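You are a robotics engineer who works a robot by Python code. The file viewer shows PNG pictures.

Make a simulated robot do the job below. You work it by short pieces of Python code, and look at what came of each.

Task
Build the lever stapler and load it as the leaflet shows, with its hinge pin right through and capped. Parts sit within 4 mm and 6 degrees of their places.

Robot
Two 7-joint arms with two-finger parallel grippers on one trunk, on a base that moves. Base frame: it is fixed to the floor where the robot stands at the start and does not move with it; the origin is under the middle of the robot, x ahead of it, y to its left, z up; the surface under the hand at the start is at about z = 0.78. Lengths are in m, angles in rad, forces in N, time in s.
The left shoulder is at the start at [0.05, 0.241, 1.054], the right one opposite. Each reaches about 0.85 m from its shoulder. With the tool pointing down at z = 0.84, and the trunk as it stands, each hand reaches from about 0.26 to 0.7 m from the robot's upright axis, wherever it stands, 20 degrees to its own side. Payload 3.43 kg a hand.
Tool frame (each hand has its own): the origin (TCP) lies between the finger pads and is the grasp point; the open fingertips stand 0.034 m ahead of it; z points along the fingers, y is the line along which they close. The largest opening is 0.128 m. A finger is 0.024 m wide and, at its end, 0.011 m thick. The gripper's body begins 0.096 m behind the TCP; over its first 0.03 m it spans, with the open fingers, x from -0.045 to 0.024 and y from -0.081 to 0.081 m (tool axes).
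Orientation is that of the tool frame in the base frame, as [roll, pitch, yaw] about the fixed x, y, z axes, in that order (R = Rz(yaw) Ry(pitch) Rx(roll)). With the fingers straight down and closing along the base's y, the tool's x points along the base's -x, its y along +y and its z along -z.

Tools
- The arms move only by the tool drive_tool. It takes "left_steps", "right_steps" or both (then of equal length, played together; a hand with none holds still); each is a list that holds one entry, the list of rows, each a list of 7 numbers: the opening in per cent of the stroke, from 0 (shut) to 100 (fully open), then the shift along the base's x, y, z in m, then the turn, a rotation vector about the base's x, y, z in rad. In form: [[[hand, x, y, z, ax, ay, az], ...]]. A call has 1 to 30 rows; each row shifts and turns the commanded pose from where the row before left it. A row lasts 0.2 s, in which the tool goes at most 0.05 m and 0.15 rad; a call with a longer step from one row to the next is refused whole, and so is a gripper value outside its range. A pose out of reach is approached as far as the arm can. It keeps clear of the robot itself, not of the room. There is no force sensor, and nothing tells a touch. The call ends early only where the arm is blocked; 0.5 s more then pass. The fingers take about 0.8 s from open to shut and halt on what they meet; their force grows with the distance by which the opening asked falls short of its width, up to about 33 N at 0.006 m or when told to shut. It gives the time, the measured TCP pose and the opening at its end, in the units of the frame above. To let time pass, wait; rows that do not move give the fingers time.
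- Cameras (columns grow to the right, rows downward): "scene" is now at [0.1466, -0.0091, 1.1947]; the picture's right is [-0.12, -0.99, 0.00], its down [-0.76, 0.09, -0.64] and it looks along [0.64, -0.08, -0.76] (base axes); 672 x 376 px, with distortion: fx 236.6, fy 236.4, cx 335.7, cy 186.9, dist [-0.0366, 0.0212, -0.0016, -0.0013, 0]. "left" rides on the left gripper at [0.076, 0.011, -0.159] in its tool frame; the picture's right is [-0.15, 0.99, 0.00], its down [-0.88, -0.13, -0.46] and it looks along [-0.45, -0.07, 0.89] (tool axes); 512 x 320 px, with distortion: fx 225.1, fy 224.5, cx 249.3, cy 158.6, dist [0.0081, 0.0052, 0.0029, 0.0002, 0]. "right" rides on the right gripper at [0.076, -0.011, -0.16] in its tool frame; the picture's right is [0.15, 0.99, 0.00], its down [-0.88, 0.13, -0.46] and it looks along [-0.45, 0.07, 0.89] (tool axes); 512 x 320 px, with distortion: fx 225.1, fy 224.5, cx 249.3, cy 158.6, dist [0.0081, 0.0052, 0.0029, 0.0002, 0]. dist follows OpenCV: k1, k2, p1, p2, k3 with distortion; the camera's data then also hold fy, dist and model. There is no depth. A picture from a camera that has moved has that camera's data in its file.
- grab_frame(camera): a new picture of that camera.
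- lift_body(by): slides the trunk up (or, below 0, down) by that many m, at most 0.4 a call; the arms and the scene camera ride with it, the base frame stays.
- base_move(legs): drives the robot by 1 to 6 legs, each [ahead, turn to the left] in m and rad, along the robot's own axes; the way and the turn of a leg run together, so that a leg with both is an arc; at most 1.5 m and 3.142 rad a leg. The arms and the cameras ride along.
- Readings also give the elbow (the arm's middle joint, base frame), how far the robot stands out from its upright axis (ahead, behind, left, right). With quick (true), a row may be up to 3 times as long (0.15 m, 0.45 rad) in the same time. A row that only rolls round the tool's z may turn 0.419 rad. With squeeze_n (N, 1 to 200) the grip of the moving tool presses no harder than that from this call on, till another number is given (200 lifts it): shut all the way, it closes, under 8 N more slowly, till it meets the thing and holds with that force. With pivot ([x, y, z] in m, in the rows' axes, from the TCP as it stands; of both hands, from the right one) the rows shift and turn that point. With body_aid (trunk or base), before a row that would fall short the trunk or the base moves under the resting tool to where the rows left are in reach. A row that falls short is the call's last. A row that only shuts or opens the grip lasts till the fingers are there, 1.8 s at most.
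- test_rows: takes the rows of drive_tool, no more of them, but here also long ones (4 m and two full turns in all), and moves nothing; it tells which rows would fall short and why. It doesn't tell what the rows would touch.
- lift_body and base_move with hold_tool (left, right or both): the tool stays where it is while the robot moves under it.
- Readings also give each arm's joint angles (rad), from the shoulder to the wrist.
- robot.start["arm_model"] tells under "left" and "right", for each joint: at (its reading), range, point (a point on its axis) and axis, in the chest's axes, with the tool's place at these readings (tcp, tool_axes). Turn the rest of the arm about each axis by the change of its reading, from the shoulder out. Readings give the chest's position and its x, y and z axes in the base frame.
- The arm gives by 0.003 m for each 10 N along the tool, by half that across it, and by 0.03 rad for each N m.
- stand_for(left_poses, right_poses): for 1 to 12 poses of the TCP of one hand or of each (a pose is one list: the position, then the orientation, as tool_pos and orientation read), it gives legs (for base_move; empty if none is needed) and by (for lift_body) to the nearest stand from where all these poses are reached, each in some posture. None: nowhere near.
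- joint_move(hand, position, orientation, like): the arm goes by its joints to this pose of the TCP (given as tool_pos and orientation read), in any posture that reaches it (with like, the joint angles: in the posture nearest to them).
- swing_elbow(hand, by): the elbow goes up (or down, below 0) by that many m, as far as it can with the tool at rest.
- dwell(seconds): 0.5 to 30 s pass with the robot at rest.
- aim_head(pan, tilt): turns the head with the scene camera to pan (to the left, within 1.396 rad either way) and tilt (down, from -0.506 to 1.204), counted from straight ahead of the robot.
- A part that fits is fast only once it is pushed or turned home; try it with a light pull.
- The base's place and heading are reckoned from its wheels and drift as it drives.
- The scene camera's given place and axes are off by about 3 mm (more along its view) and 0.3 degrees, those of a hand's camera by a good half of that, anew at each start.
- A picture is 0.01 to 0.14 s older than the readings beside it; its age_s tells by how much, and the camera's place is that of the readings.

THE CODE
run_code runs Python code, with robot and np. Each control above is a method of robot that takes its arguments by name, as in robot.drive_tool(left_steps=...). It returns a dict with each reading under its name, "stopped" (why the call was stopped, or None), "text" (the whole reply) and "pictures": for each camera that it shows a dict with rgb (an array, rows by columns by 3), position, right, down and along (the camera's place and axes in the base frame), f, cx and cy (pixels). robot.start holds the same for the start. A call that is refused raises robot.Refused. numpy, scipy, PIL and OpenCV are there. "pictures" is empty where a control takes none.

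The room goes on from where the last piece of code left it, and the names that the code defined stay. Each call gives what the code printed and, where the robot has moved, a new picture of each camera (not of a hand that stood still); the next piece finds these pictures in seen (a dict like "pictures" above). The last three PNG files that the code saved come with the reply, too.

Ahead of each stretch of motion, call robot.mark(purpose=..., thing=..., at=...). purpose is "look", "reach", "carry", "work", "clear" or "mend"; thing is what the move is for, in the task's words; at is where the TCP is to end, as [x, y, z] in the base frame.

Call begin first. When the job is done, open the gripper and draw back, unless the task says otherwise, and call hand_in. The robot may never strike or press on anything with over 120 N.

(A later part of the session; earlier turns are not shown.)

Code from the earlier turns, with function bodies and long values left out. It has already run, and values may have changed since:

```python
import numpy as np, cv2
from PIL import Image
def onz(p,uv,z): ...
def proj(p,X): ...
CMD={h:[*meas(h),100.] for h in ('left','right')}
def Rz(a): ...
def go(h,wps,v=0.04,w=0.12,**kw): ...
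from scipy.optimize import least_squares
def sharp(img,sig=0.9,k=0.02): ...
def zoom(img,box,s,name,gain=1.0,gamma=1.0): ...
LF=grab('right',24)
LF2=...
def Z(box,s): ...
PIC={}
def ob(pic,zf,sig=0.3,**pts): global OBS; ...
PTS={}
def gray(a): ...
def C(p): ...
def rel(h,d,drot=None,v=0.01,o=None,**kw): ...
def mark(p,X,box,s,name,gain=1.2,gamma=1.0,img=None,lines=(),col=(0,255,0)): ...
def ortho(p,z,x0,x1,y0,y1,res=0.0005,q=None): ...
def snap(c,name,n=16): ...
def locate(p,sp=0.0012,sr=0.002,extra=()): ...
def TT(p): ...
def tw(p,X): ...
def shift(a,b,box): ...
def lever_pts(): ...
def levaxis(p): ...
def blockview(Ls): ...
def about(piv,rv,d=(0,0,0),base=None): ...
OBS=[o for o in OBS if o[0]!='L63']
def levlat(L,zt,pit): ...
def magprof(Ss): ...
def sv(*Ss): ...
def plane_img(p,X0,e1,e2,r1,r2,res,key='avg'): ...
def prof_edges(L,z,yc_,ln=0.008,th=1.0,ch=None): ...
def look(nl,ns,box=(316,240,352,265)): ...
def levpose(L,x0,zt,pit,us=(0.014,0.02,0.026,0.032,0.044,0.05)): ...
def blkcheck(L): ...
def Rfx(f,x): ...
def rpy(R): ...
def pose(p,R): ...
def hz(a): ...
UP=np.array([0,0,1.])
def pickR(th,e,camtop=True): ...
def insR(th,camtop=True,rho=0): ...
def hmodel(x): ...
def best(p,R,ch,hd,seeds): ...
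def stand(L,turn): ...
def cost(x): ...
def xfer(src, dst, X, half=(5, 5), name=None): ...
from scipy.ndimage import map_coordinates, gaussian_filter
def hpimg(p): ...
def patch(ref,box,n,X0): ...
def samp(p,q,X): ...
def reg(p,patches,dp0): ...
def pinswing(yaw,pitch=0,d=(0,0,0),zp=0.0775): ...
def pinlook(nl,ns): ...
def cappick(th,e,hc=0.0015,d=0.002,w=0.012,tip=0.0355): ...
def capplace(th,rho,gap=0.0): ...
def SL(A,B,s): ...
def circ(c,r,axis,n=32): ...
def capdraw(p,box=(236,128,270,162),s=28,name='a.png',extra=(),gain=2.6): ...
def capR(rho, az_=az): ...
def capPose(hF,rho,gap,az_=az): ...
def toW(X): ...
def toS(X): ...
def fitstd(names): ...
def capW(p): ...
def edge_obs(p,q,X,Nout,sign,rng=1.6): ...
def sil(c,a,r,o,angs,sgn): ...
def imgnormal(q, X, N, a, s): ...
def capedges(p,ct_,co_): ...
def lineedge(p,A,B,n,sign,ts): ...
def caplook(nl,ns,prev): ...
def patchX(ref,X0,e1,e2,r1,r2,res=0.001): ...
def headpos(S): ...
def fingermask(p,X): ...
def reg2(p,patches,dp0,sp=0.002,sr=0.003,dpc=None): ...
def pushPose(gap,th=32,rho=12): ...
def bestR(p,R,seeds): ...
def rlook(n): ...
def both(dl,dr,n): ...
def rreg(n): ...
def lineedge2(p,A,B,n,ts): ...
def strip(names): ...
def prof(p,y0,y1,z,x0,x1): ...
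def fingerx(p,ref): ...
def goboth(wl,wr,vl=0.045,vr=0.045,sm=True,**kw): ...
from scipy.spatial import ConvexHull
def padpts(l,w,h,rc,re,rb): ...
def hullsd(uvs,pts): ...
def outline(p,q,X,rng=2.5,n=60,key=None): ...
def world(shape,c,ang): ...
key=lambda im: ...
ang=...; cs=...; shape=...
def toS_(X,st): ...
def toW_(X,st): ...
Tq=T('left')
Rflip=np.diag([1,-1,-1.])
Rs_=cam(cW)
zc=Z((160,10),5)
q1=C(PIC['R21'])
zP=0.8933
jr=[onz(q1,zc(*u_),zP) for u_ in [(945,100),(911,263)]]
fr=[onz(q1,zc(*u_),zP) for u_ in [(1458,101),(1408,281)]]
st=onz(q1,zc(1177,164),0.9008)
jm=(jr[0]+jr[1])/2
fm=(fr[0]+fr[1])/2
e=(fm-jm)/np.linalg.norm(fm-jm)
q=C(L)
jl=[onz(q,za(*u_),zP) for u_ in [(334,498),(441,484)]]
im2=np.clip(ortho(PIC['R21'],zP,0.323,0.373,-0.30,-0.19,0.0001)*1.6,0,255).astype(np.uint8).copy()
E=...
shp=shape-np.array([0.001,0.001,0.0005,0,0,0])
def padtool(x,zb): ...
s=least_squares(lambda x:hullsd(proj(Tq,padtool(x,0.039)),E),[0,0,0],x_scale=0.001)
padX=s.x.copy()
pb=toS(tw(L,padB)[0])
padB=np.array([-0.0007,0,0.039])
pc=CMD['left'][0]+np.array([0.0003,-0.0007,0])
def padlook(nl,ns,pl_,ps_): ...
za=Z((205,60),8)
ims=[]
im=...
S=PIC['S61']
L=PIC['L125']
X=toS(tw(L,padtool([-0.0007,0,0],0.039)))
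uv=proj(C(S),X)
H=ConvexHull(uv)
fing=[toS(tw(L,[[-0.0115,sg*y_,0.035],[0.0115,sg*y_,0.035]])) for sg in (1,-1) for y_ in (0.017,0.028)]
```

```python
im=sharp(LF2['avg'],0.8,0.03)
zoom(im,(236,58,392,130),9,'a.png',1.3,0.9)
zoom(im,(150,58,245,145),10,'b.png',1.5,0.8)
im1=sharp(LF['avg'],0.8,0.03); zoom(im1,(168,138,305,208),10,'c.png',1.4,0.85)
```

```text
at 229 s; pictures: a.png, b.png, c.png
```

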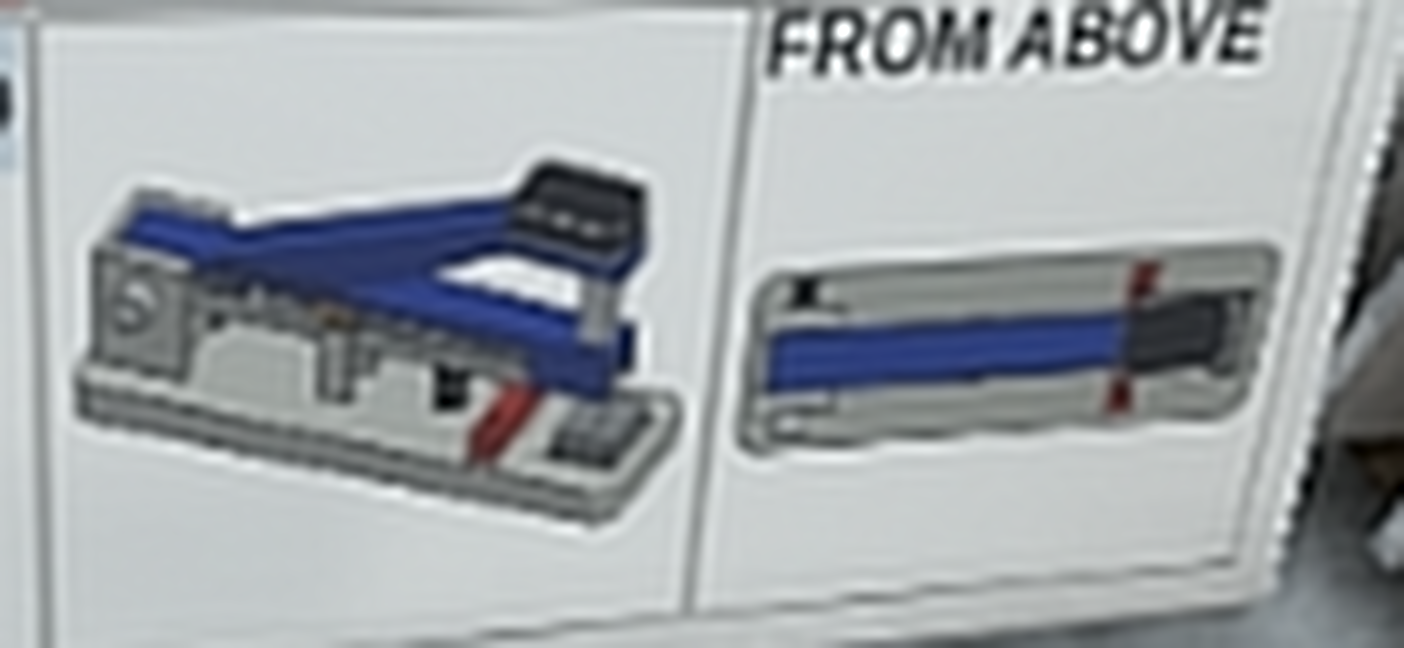

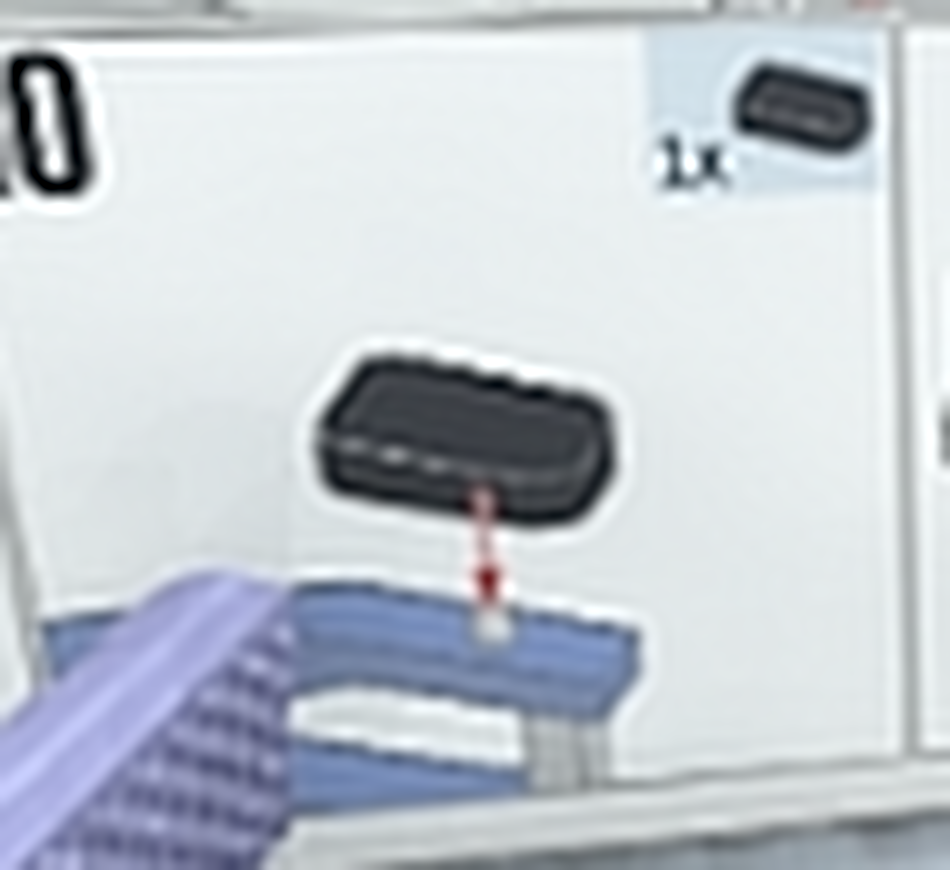

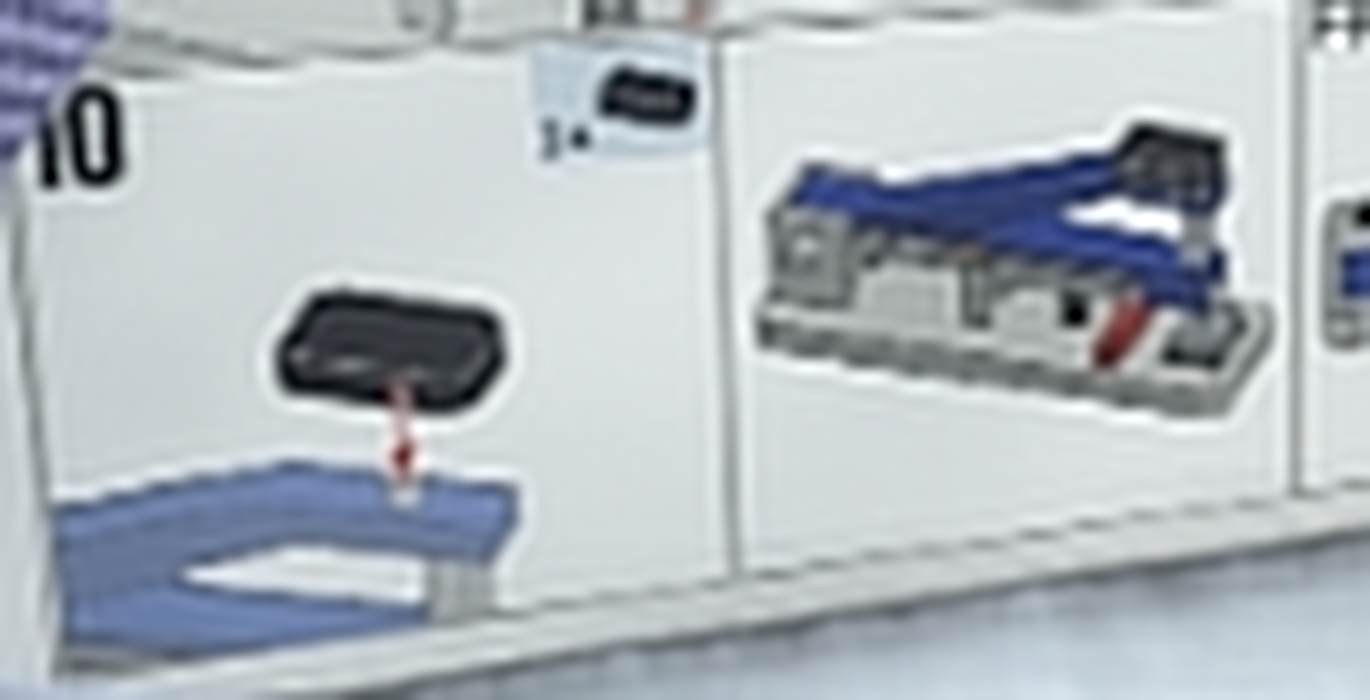

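```python
robot.mark(purpose='work',thing='pad',at=(CMD['left'][0]-UP*0.005).tolist())
p_=CMD['left'][0].copy()
r=go('left',[(p_+np.array([-0.0008,-0.0009,0.0]),Rs_,None,0.001),(p_+np.array([-0.0008,-0.0009,-0.003]),Rs_,None,0.0015)])
L,S=padlook('L126','S62','L125','S61')
```

```text
left t 230.1 pos [ 0.35   -0.2519  0.9385] err(mm) [2.1 2.1 6.2] rot err(deg) [ 0.06 -0.04 -0.26] open 0.0339 stopped None
  joints [1.777, 0.073, -1.485, 1.241, 1.733, -1.731, 0.173] elbow [0.3924, 0.0411, 1.12] chest [-0.0397, 0.0351, 1.0569]
ramp [0.22 0.29]; nose [0.08 0.27]; red [0.12 0.01]; block [0.13 0.05]; leaf [0.14 0.42]; pad in hand [-0.    0.02]
at 230 s; pictures: scene, a.png, b.png
```

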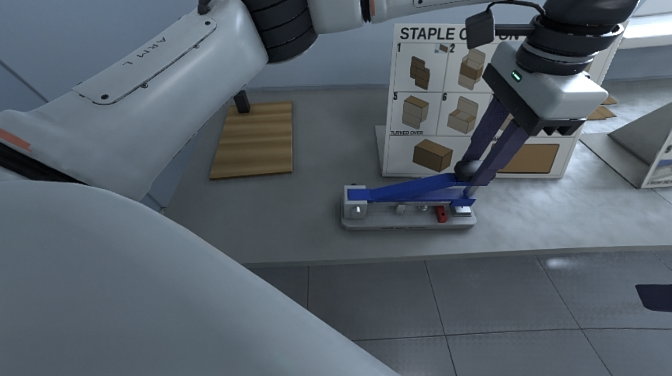

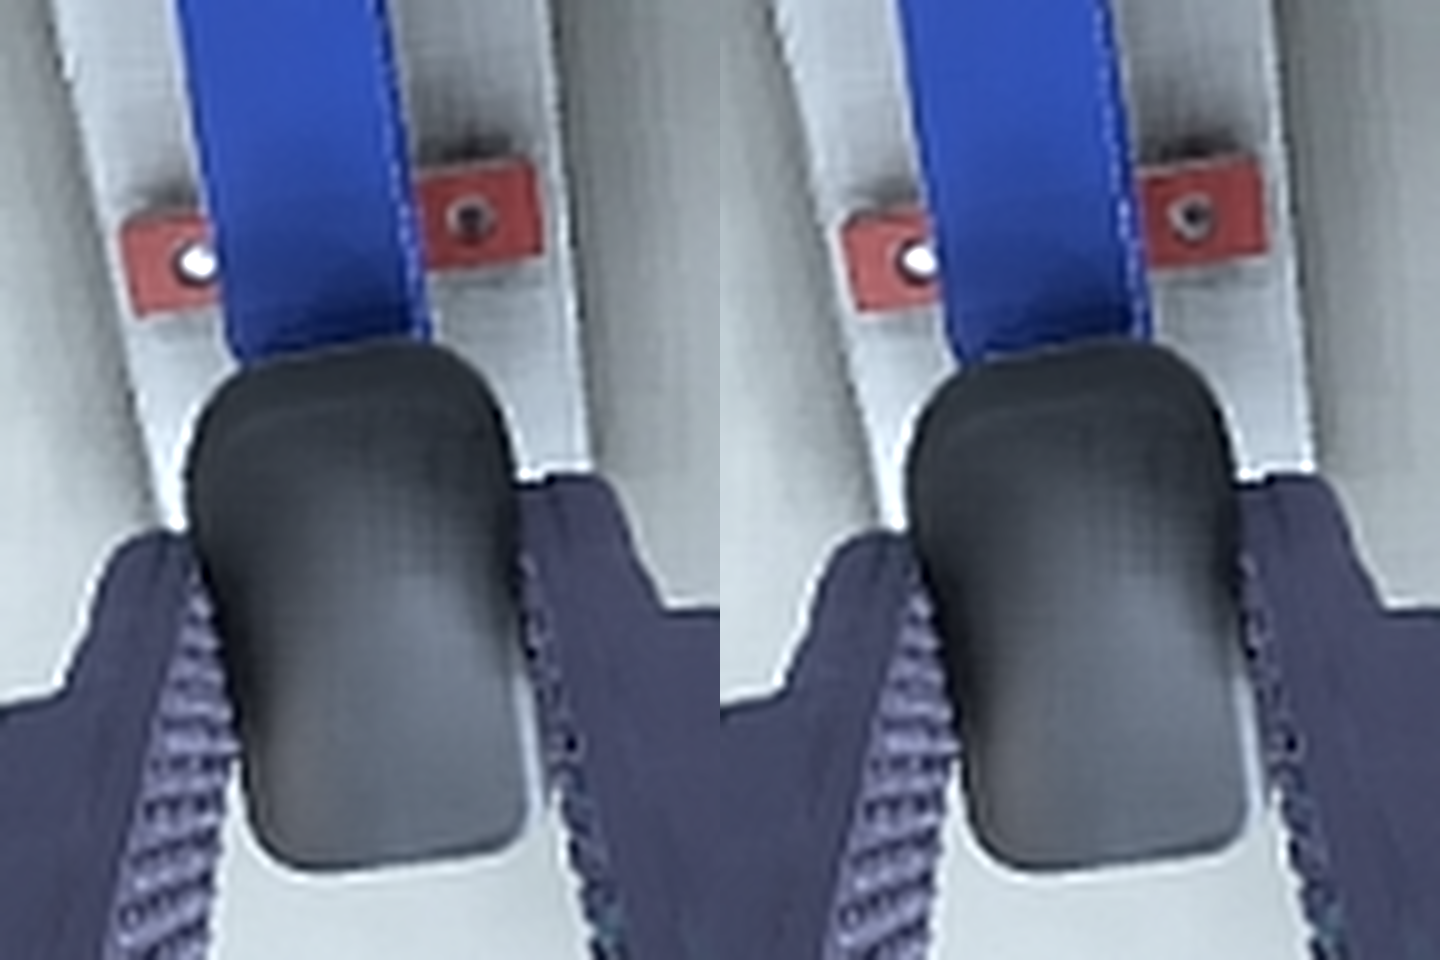

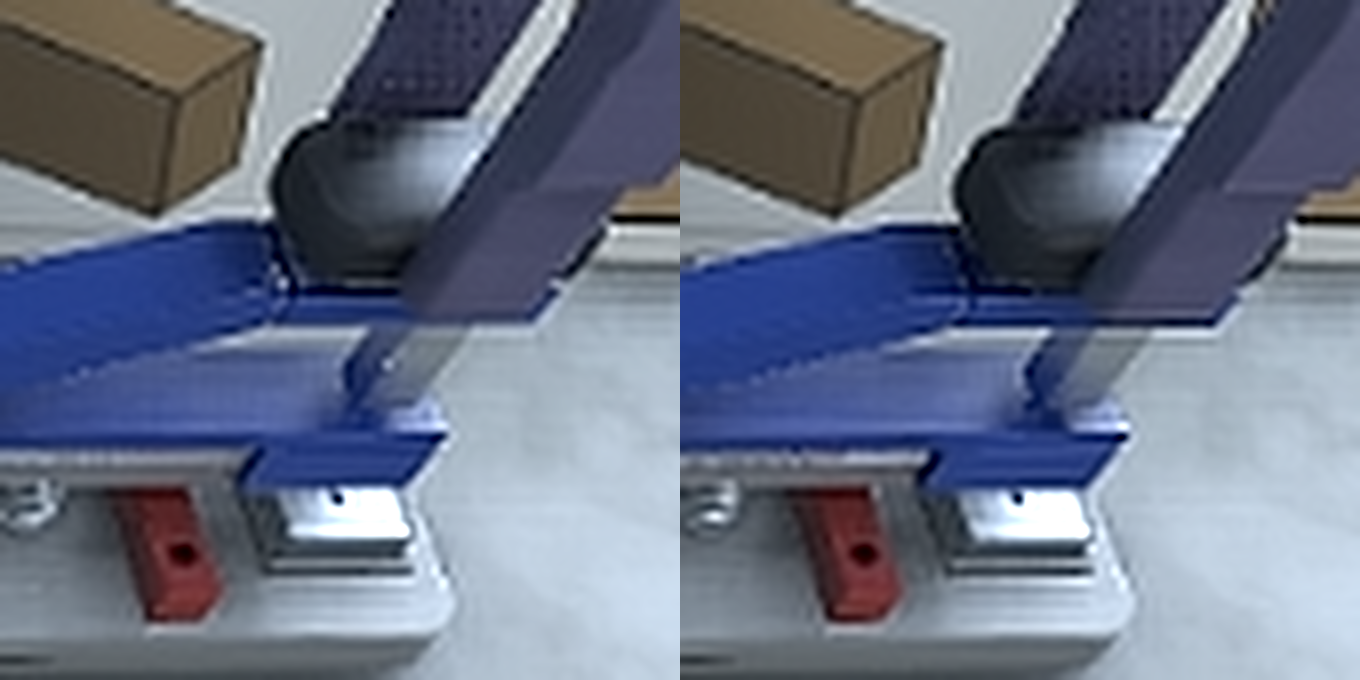

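```python
robot.mark(purpose='mend',thing='pad',at=(CMD['left'][0]+UP*0.006).tolist())
r=rel('left',[-0.0002,0.0,0.006],v=0.003)
L,S=padlook('L127','S63','L126','S62')
def levx(n,zp=0.8933):
    p=PIC[n]; out=[]
    # platform edges in the tool frame, just behind the pad
    zt=TT(p)[0][2]-zp
    X0=np.array([0.034,-0.02,zt]); A,B=np.meshgrid(np.arange(0,0.04,0.00005),np.arange(0,0.010,0.0005)); X=X0+A[...,None]*np.array([0,1,0])+B[...,None]*np.array([1,0,0])
    uv=proj(Tq,X.reshape(-1,3)); im=p['avg'].astype(float); ch_=[map_coordinates(im[...,k],[uv[:,1],uv[:,0]],order=3).reshape(A.shape).mean(0) for k in range(3)]
    ys=-0.02+A[0]; g=np.gradient(gaussian_filter(ch_[1],4)); k=(ys>-0.015)&(ys<-0.008); le=ys[k][g[k].argmin()]
    k=(ys>0.006)&(ys<0.0125); v=gaussian_filter(ch_[1],3); pk=[ys[i] for i in np.where(k)[0] if v[i]>v[i-1] and v[i]>v[i+1]]
    print(n,'zt',round(zt,4),'left edge',round(le*1000,2),'right highlight',np.round(np.array(pk)*1000,2))
def redfix(n,ref='L125'):
    p=PIC[n]; p['dp']=PIC[ref]['dp'].copy()
    for nm in ('rN','rF'):
        o_=[o for o in OBS if o[0]==ref and o[1]==nm][0]; c=np.round(o_[2]).astype(int); bx=(c[0]-7,c[1]-8,c[0]+2,c[1]+8) if nm=='rN' else (c[0]-4,c[1]-9,c[0]+11,c[1]+8)
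        A=cv2.resize(gray(PIC[ref]['avg'])[bx[1]:bx[3],bx[0]:bx[2]].astype(np.float32),None,fx=10,fy=10,interpolation=cv2.INTER_CUBIC); B=cv2.resize(gray(p['avg'])[bx[1]-4:bx[3]+4,bx[0]-4:bx[2]+4].astype(np.float32),None,fx=10,fy=10,interpolation=cv2.INTER_CUBIC)
        m=cv2.matchTemplate(B,A,cv2.TM_CCOEFF_NORMED); i,j=np.unravel_index(m.argmax(),m.shape); ob(n,lambda u_,v_:(u_,v_),sig=0.2,**{nm:tuple(o_[2]+np.array([j-40,i-40])/10)})
    locate(p,sp=0.002,sr=0.001); print('  pad',toS(tw(p,padB)[0]))
for n in ('L126','L127'): redfix(n)
for n in ('L124','L125','L126','L127'): levx(n)
```

```text
left t 231.1 pos [ 0.3488 -0.2544  0.9397] err(mm) [ 1.1 -0.4  1.4] rot err(deg) [ 0.06  0.03 -0.26] open 0.0339 stopped None
  joints [1.778, 0.068, -1.484, 1.23, 1.735, -1.735, 0.171] elbow [0.3904, 0.0387, 1.1234] chest [-0.0393, 0.0338, 1.0572]
ramp [-0.04 -0.02]; nose [ 0.02 -0.19]; red [-0.02 -0.02]; block [ 0.01 -0.02]; leaf [-0.05  0.06]; pad in hand [-0.01  0.02]
L126 dp [-1.35  0.04  0.85] [ 0.  0. -0.] res [[-0.09, -0.09], [0.07, 0.1]]
  true TCP [ 0.3486 -0.2519  0.9394] cmd [ 0.3479 -0.254   0.9323] t2 [ 0.351  -0.2524  0.9395]
  pad [ 0.3481 -0.2553  0.9004]
L127 dp [-0.08  0.72  1.72] [ 0.   -0.   -0.01] res [[-0.18, -0.17], [0.18, 0.17]]
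  true TCP [ 0.3483 -0.2535  0.9404] cmd [ 0.3477 -0.254   0.9383] t2 [ 0.3501 -0.253   0.9414]
  pad [ 0.3478 -0.2569  0.9014]
L124 zt 0.0685 left edge -10.6 right highlight [ 7.7  10.95]
L125 zt 0.0477 left edge -12.0 right highlight [6.8 9.7]
L126 zt 0.0461 left edge -11.85 right highlight [ 6.8  9.8 11.4]
L127 zt 0.0471 left edge -11.4 right highlight [ 7.65 10.75]
at 231 s; pictures: scene, a.png, b.png
```

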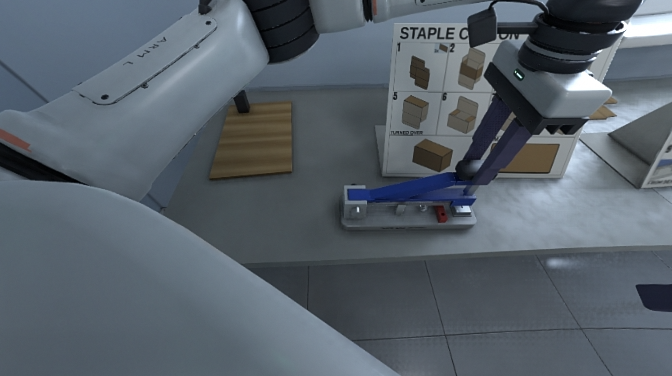

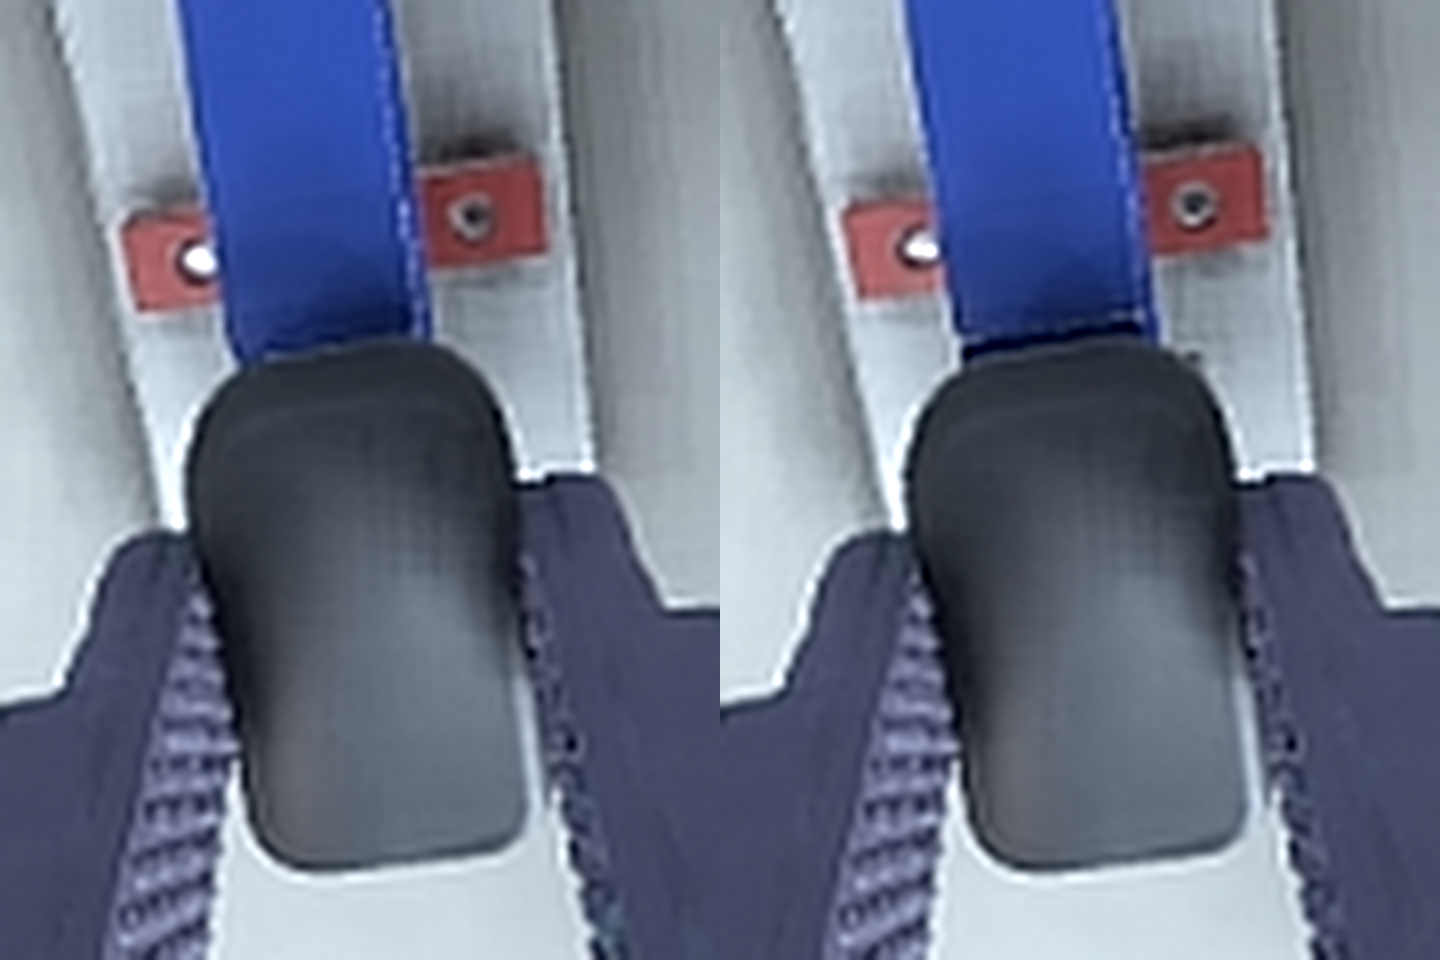

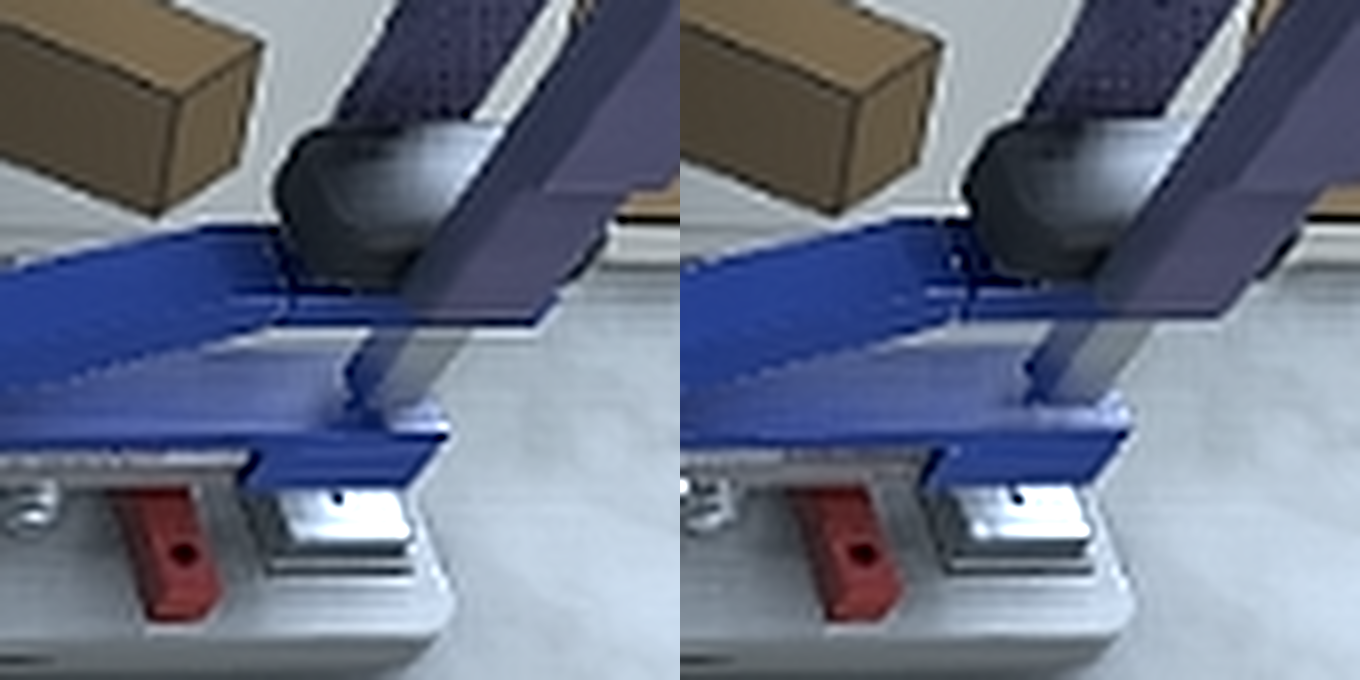

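```python
r=go('left',[(np.array([0.3475,-0.2535,0.9455]),Rs_,None,0.004),(np.array([0.3475,-0.2535,0.9392]),Rs_,None,0.0025)])
L,S=padlook('L128','S64','L127','S63'); redfix('L128'); levx('L128')
def joint(n,zp=0.8933):
    p=PIC[n]; zt=TT(p)[0][2]-zp
    A,B=np.meshgrid(np.arange(0.022,0.036,0.00005),np.arange(-0.008,0.006,0.0005)); X=np.stack([A,B,np.full_like(A,zt)],-1)
    uv=proj(Tq,X.reshape(-1,3)); v=map_coordinates(p['avg'][...,2].astype(float),[uv[:,1],uv[:,0]],order=3).reshape(A.shape).mean(0)
    print(n,'zt',round(zt,4),'blue',dict(zip(np.round(A[0,::10]*1000,1).tolist(),v[::10].astype(int).tolist())))
for n in ('L124','L127','L128'): joint(n)
```

```text
left t 232.3 pos [ 0.3486 -0.2527  0.9395] err(mm) [1.1 0.8 0.3] rot err(deg) [ 0.12  0.09 -0.2 ] open 0.0339 stopped None
  joints [1.78, 0.068, -1.478, 1.234, 1.735, -1.74, 0.173] elbow [0.3904, 0.0387, 1.1234] chest [-0.0392, 0.0338, 1.0572]
ramp [0.03 0.  ]; nose [ 0.16 -0.19]; red [-0.03  0.03]; block [0.03 0.02]; leaf [-0.01  0.06]; pad in hand [-0.01  0.02]
L128 dp [-0.13 -0.28  1.71] [ 0.   -0.   -0.01] res [[-0.16, -0.12], [0.16, 0.13]]
  true TCP [ 0.3481 -0.2534  0.9407] cmd [ 0.3475 -0.2535  0.9392] t2 [ 0.3495 -0.2542  0.9416]
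  pad [ 0.3475 -0.2568  0.9017]
L128 zt 0.0474 left edge -10.65 right highlight [ 7.7  10.75]
L124 zt 0.0685 blue {22.0: 71, 22.5: 78, 23.0: 84, 23.5: 89, 24.0: 91, 24.5: 92, 25.0: 93, 25.5: 88, 26.0: 77, 26.5: 65, 27.0: 63, 27.5: 74, 28.0: 89, 28.5: 98, 29.0: 100, 29.5: 100, 30.0: 99, 30.5: 99, 31.0: 100, 31.5: 100, 32.0: 100, 32.5: 101, 33.0: 102, 33.5: 103, 34.0: 104, 34.5: 105, 35.0: 105, 35.5: 104}
L127 zt 0.0471 blue {22.0: 34, 22.5: 34, 23.0: 33, 23.5: 33, 24.0: 33, 24.5: 33, 25.0: 32, 25.5: 33, 26.0: 37, 26.5: 41, 27.0: 37, 27.5: 28, 28.0: 25, 28.5: 32, 29.0: 42, 29.5: 50, 30.0: 53, 30.5: 55, 31.0: 57, 31.5: 59, 32.0: 62, 32.5: 65, 33.0: 68, 33.5: 70, 34.0: 72, 34.5: 73, 35.0: 75, 35.5: 77}
L128 zt 0.0474 blue {22.0: 35, 22.5: 34, 23.0: 34, 23.5: 34, 24.0: 33, 24.5: 33, 25.0: 34, 25.5: 35, 26.0: 40, 26.5: 43, 27.0: 38, 27.5: 32, 28.0: 33, 28.5: 43, 29.0: 55, 29.5: 60, 30.0: 62, 30.5: 62, 31.0: 64, 31.5: 66, 32.0: 68, 32.5: 70, 33.0: 73, 33.5: 75, 34.0: 76, 34.5: 77, 35.0: 79, 35.5: 80}
at 232 s; pictures: scene, a.png, b.png
```

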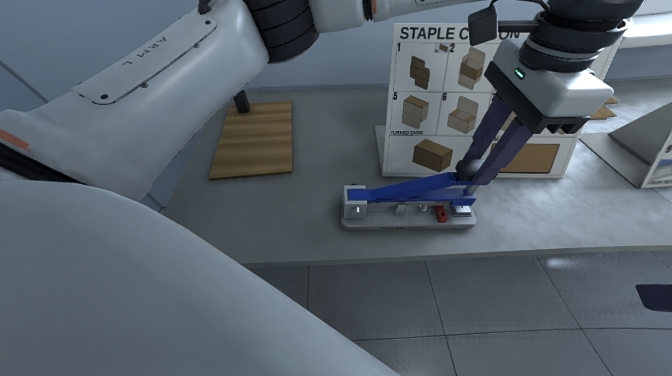

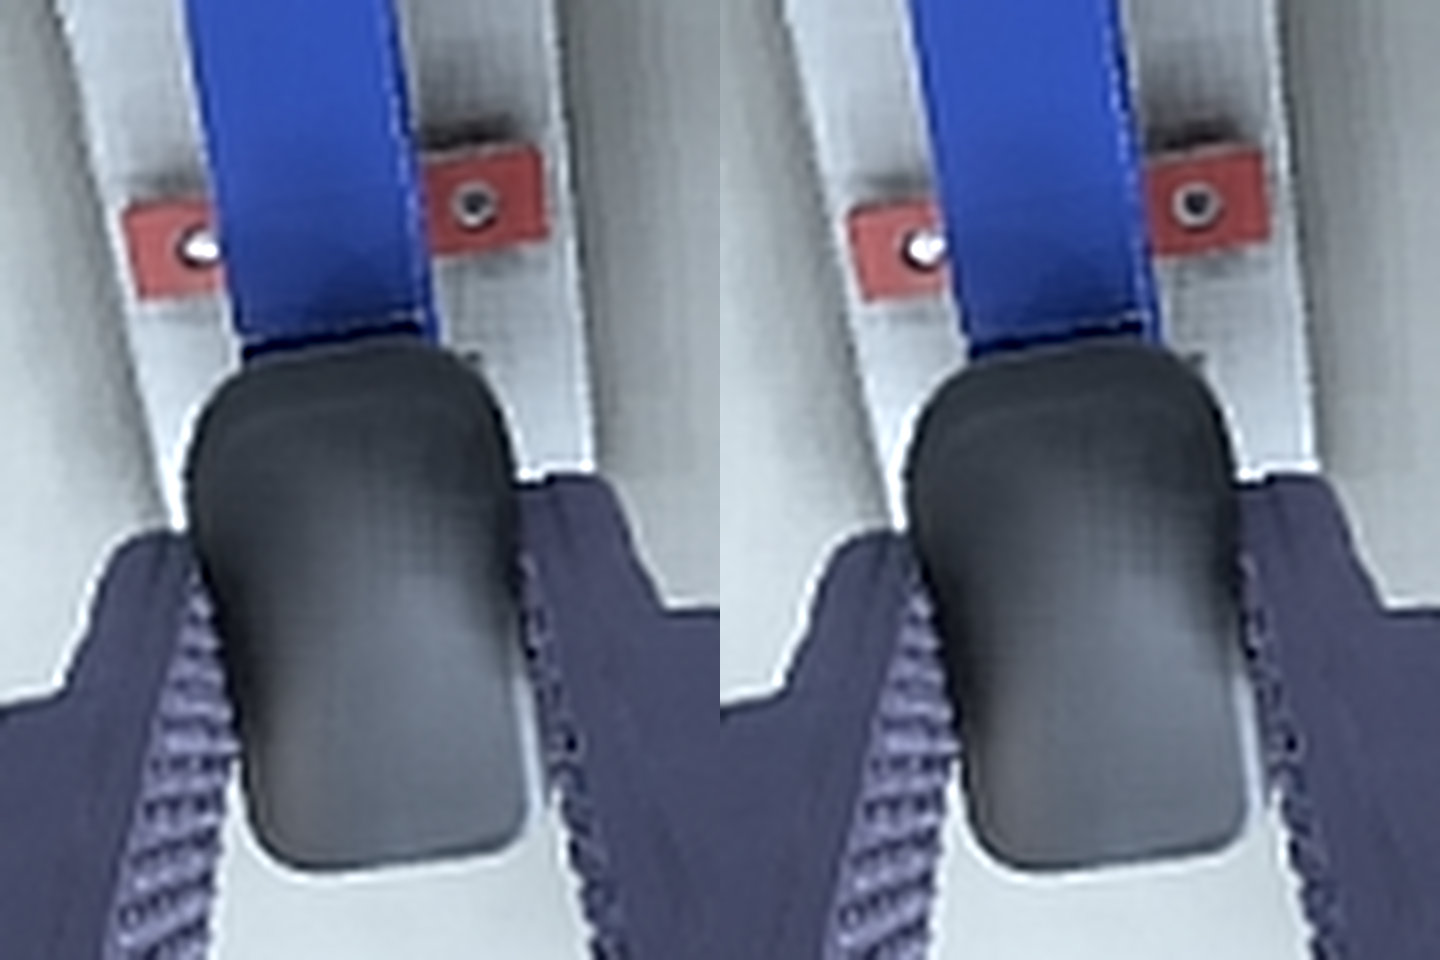

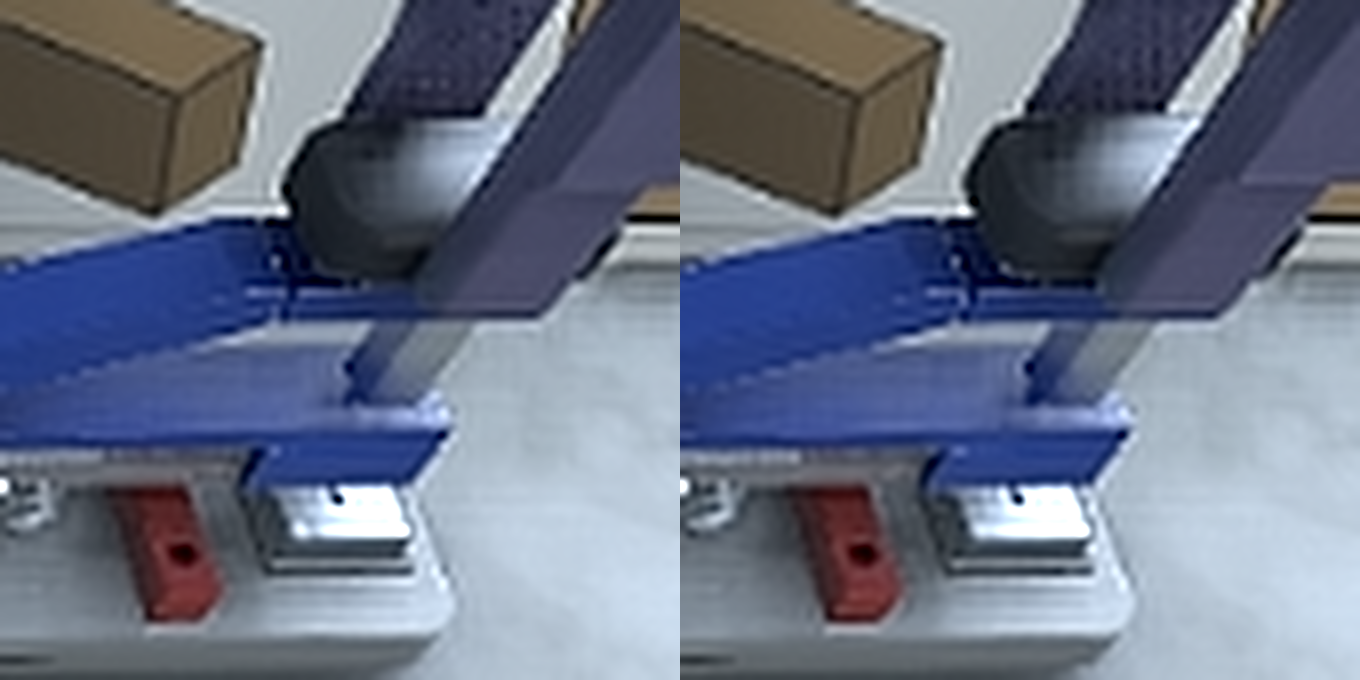

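```python
def toolprof(n,z,x0,x1,y0,y1,ch_=None):
    p=PIC[n]; A,B=np.meshgrid(np.arange(x0,x1,0.00005),np.arange(y0,y1,0.0005)); X=np.stack([A,B,np.full_like(A,z)],-1)
    uv=proj(Tq,X.reshape(-1,3)); im=gray(p['avg']).astype(float) if ch_ is None else p['avg'][...,ch_].astype(float)
    v=map_coordinates(im,[uv[:,1],uv[:,0]],order=3).reshape(A.shape).mean(0); g=np.gradient(gaussian_filter(v,4)); k=np.abs(g).argmax(); return round(A[0,k]*1000,2)
print('near end (z=36.5)',toolprof('L124',0.0365,0.025,0.033,-0.006,0.006,2),toolprof('L123',0.0365,0.025,0.033,-0.006,0.006,0))
for z in (0.024,0.026,0.028): print('far end z',z,toolprof('L124',z,-0.036,-0.025,-0.006,0.006),toolprof('L128',z,-0.036,-0.025,-0.006,0.006))
# the same pad seen from the other end, lying on the board (L57, L47): ends along its axis
def endprof(n,z,c,a,sg):
    p=PIC[n]; e1=hz(a)*sg; e2=hz(a+90); im=plane_img(p,np.r_[c,z],e1,e2,(0.024,0.036),(-0.005,0.005),0.00005); v=(im[...,0]-im[...,2]).mean(0); g=np.gradient(gaussian_filter(v.astype(float),5)); return round(24+g.argmax()*0.05,2)
for n,c in (('L47',cs[0]),('L57',cs[1]),('L121',cs[3])):
    cp=C(PIC[n])['position']; u_=(cp[:2]-c)@hz(ang)[:2]; print(n,'camera along',round(u_,3),'height',round(cp[2]-0.7855,3))
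    for z in (0.0025,0.013): print('   z',z,'+end',endprof(n,0.7855+z,c,ang,1),'-end',endprof(n,0.7855+z,c,ang,-1))
zoom(PIC['L94']['sh'],(118,105,165,130),24,'a.png',2.5,0.7)
zoom(PIC['L97']['sh'],(108,108,158,138),24,'b.png',2.5,0.7)
zoom(PIC['S64']['sh'],(445,148,505,198),18,'c.png',1.8,0.7)
```

```text
near end (z=36.5) 28.9 29.5
far end z 0.024 -29.8 -29.8
far end z 0.026 -30.95 -30.95
far end z 0.028 -32.05 -32.05
L47 camera along -0.074 height 0.233
   z 0.0025 +end 35.4 -end 29.7
   z 0.013 +end 30.8 -end 31.7
L57 camera along -0.093 height 0.208
   z 0.0025 +end 35.55 -end 29.45
   z 0.013 +end 31.2 -end 32.75
L121 camera along 0.073 height 0.253
   z 0.0025 +end 30.3 -end 34.0
   z 0.013 +end 32.15 -end 29.45
at 232 s; pictures: a.png, b.png, c.png
```

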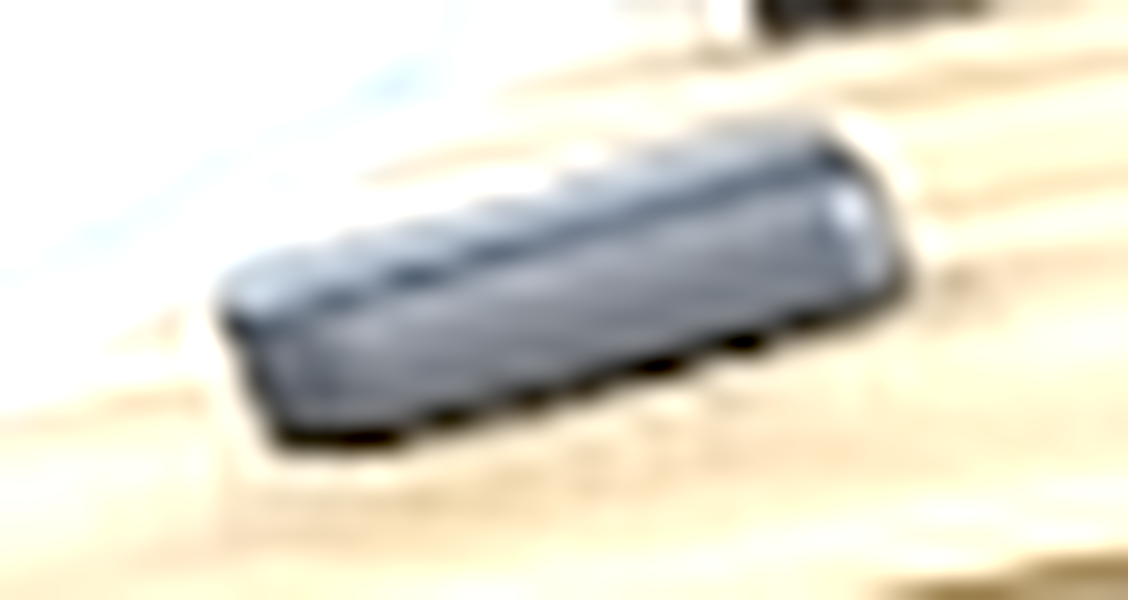

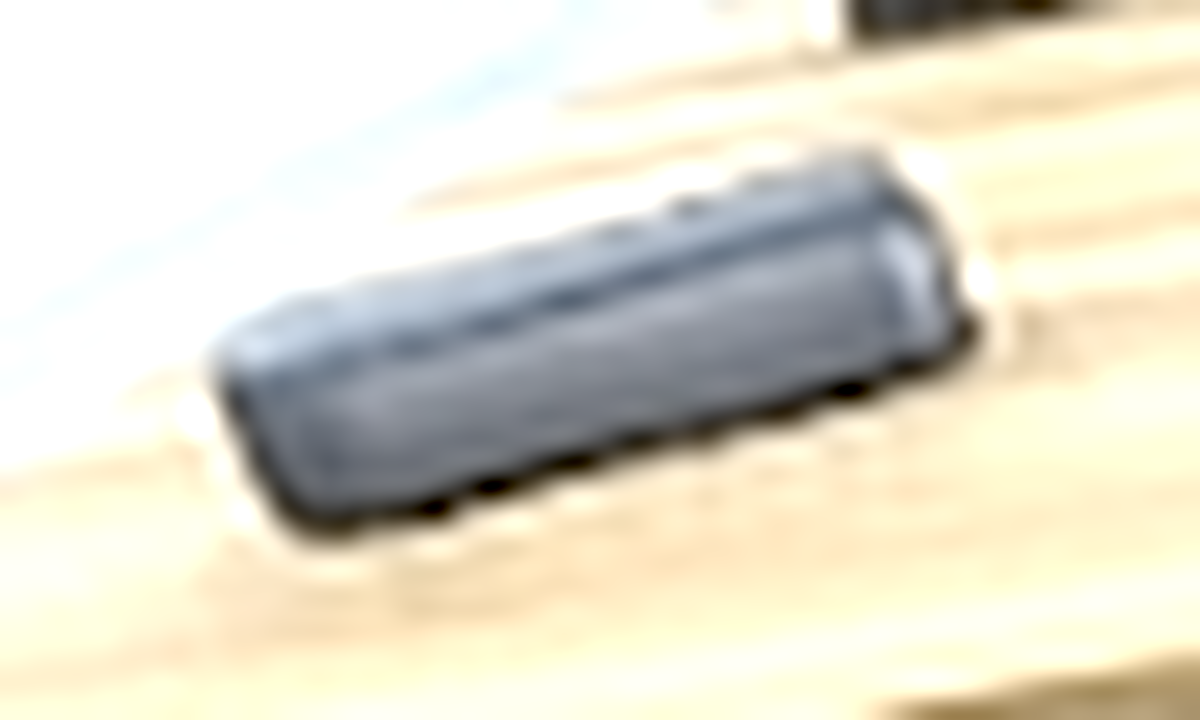

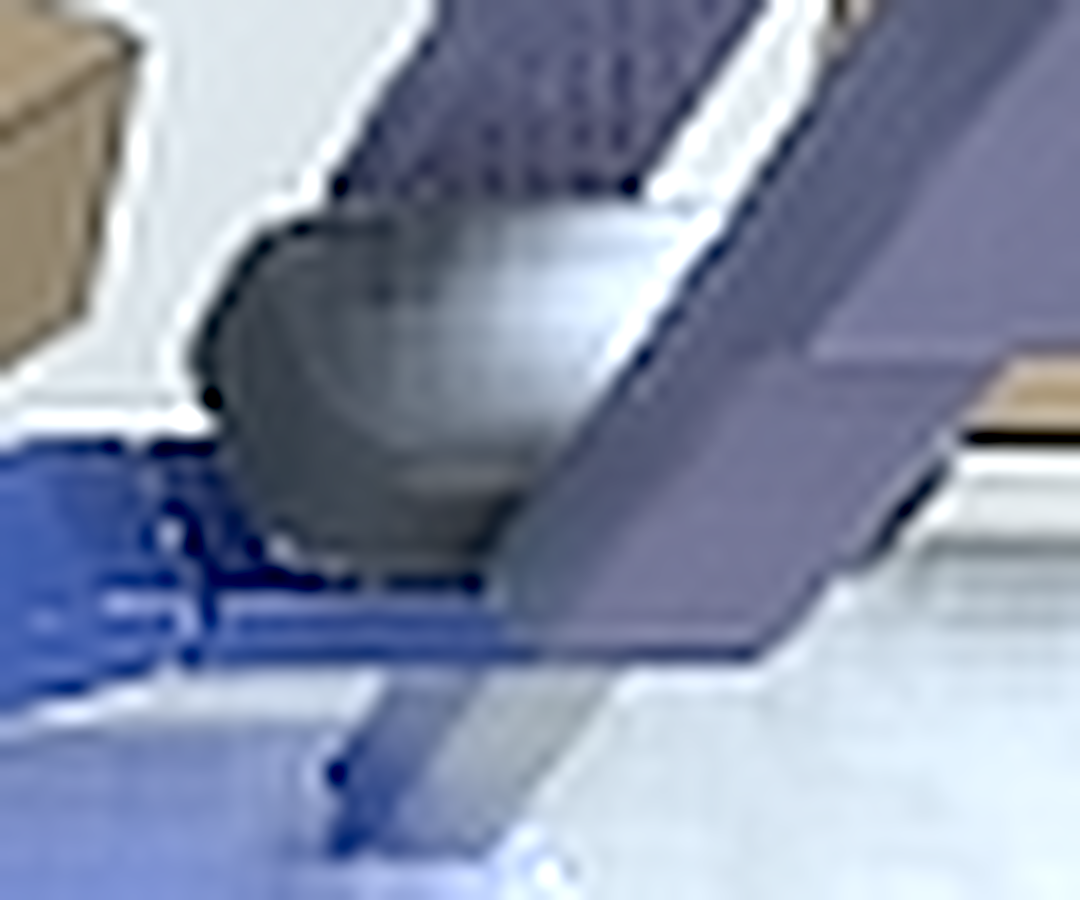

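```python
robot.mark(purpose='work',thing='pad',at=[0.3475,-0.253,0.931])
r=go('left',[(np.array([0.3475,-0.2529,0.9390]),Rs_,None,0.002),(np.array([0.3474,-0.2530,0.9345]),Rs_,None,0.0015)])
L,S=padlook('L129','S65','L128','S64'); redfix('L129'); levx('L129'); joint('L129')
```

```text
left t 233.6 pos [ 0.3481 -0.2532  0.9365] err(mm) [ 0.7 -0.2  2. ] rot err(deg) [ 0.06  0.09 -0.2 ] open 0.0339 stopped None
  joints [1.772, 0.072, -1.482, 1.243, 1.728, -1.733, 0.176] elbow [0.3913, 0.0366, 1.1221] chest [-0.0392, 0.0338, 1.0572]
ramp [ 0.05 -0.01]; nose [ 0.14 -0.22]; red [-0.03  0.01]; block [0.04 0.03]; leaf [-0.02  0.01]; pad in hand [-0.01  0.02]
L129 dp [0.36 0.37 2.18] [ 0.   -0.   -0.01] res [[-0.22, -0.25], [0.22, 0.25]]
  true TCP [ 0.3483 -0.2527  0.9373] cmd [ 0.3474 -0.253   0.9345] t2 [ 0.3496 -0.2526  0.9361]
  pad [ 0.3477 -0.2561  0.8983]
L129 zt 0.044 left edge -11.05 right highlight [ 7.8  10.75]
L129 zt 0.044 blue {22.0: 36, 22.5: 35, 23.0: 34, 23.5: 33, 24.0: 33, 24.5: 32, 25.0: 32, 25.5: 31, 26.0: 32, 26.5: 35, 27.0: 39, 27.5: 42, 28.0: 42, 28.5: 41, 29.0: 43, 29.5: 46, 30.0: 48, 30.5: 50, 31.0: 53, 31.5: 56, 32.0: 60, 32.5: 64, 33.0: 67, 33.5: 70, 34.0: 73, 34.5: 75, 35.0: 76, 35.5: 78}
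at 234 s; pictures: scene, left, a.png, b.png
```

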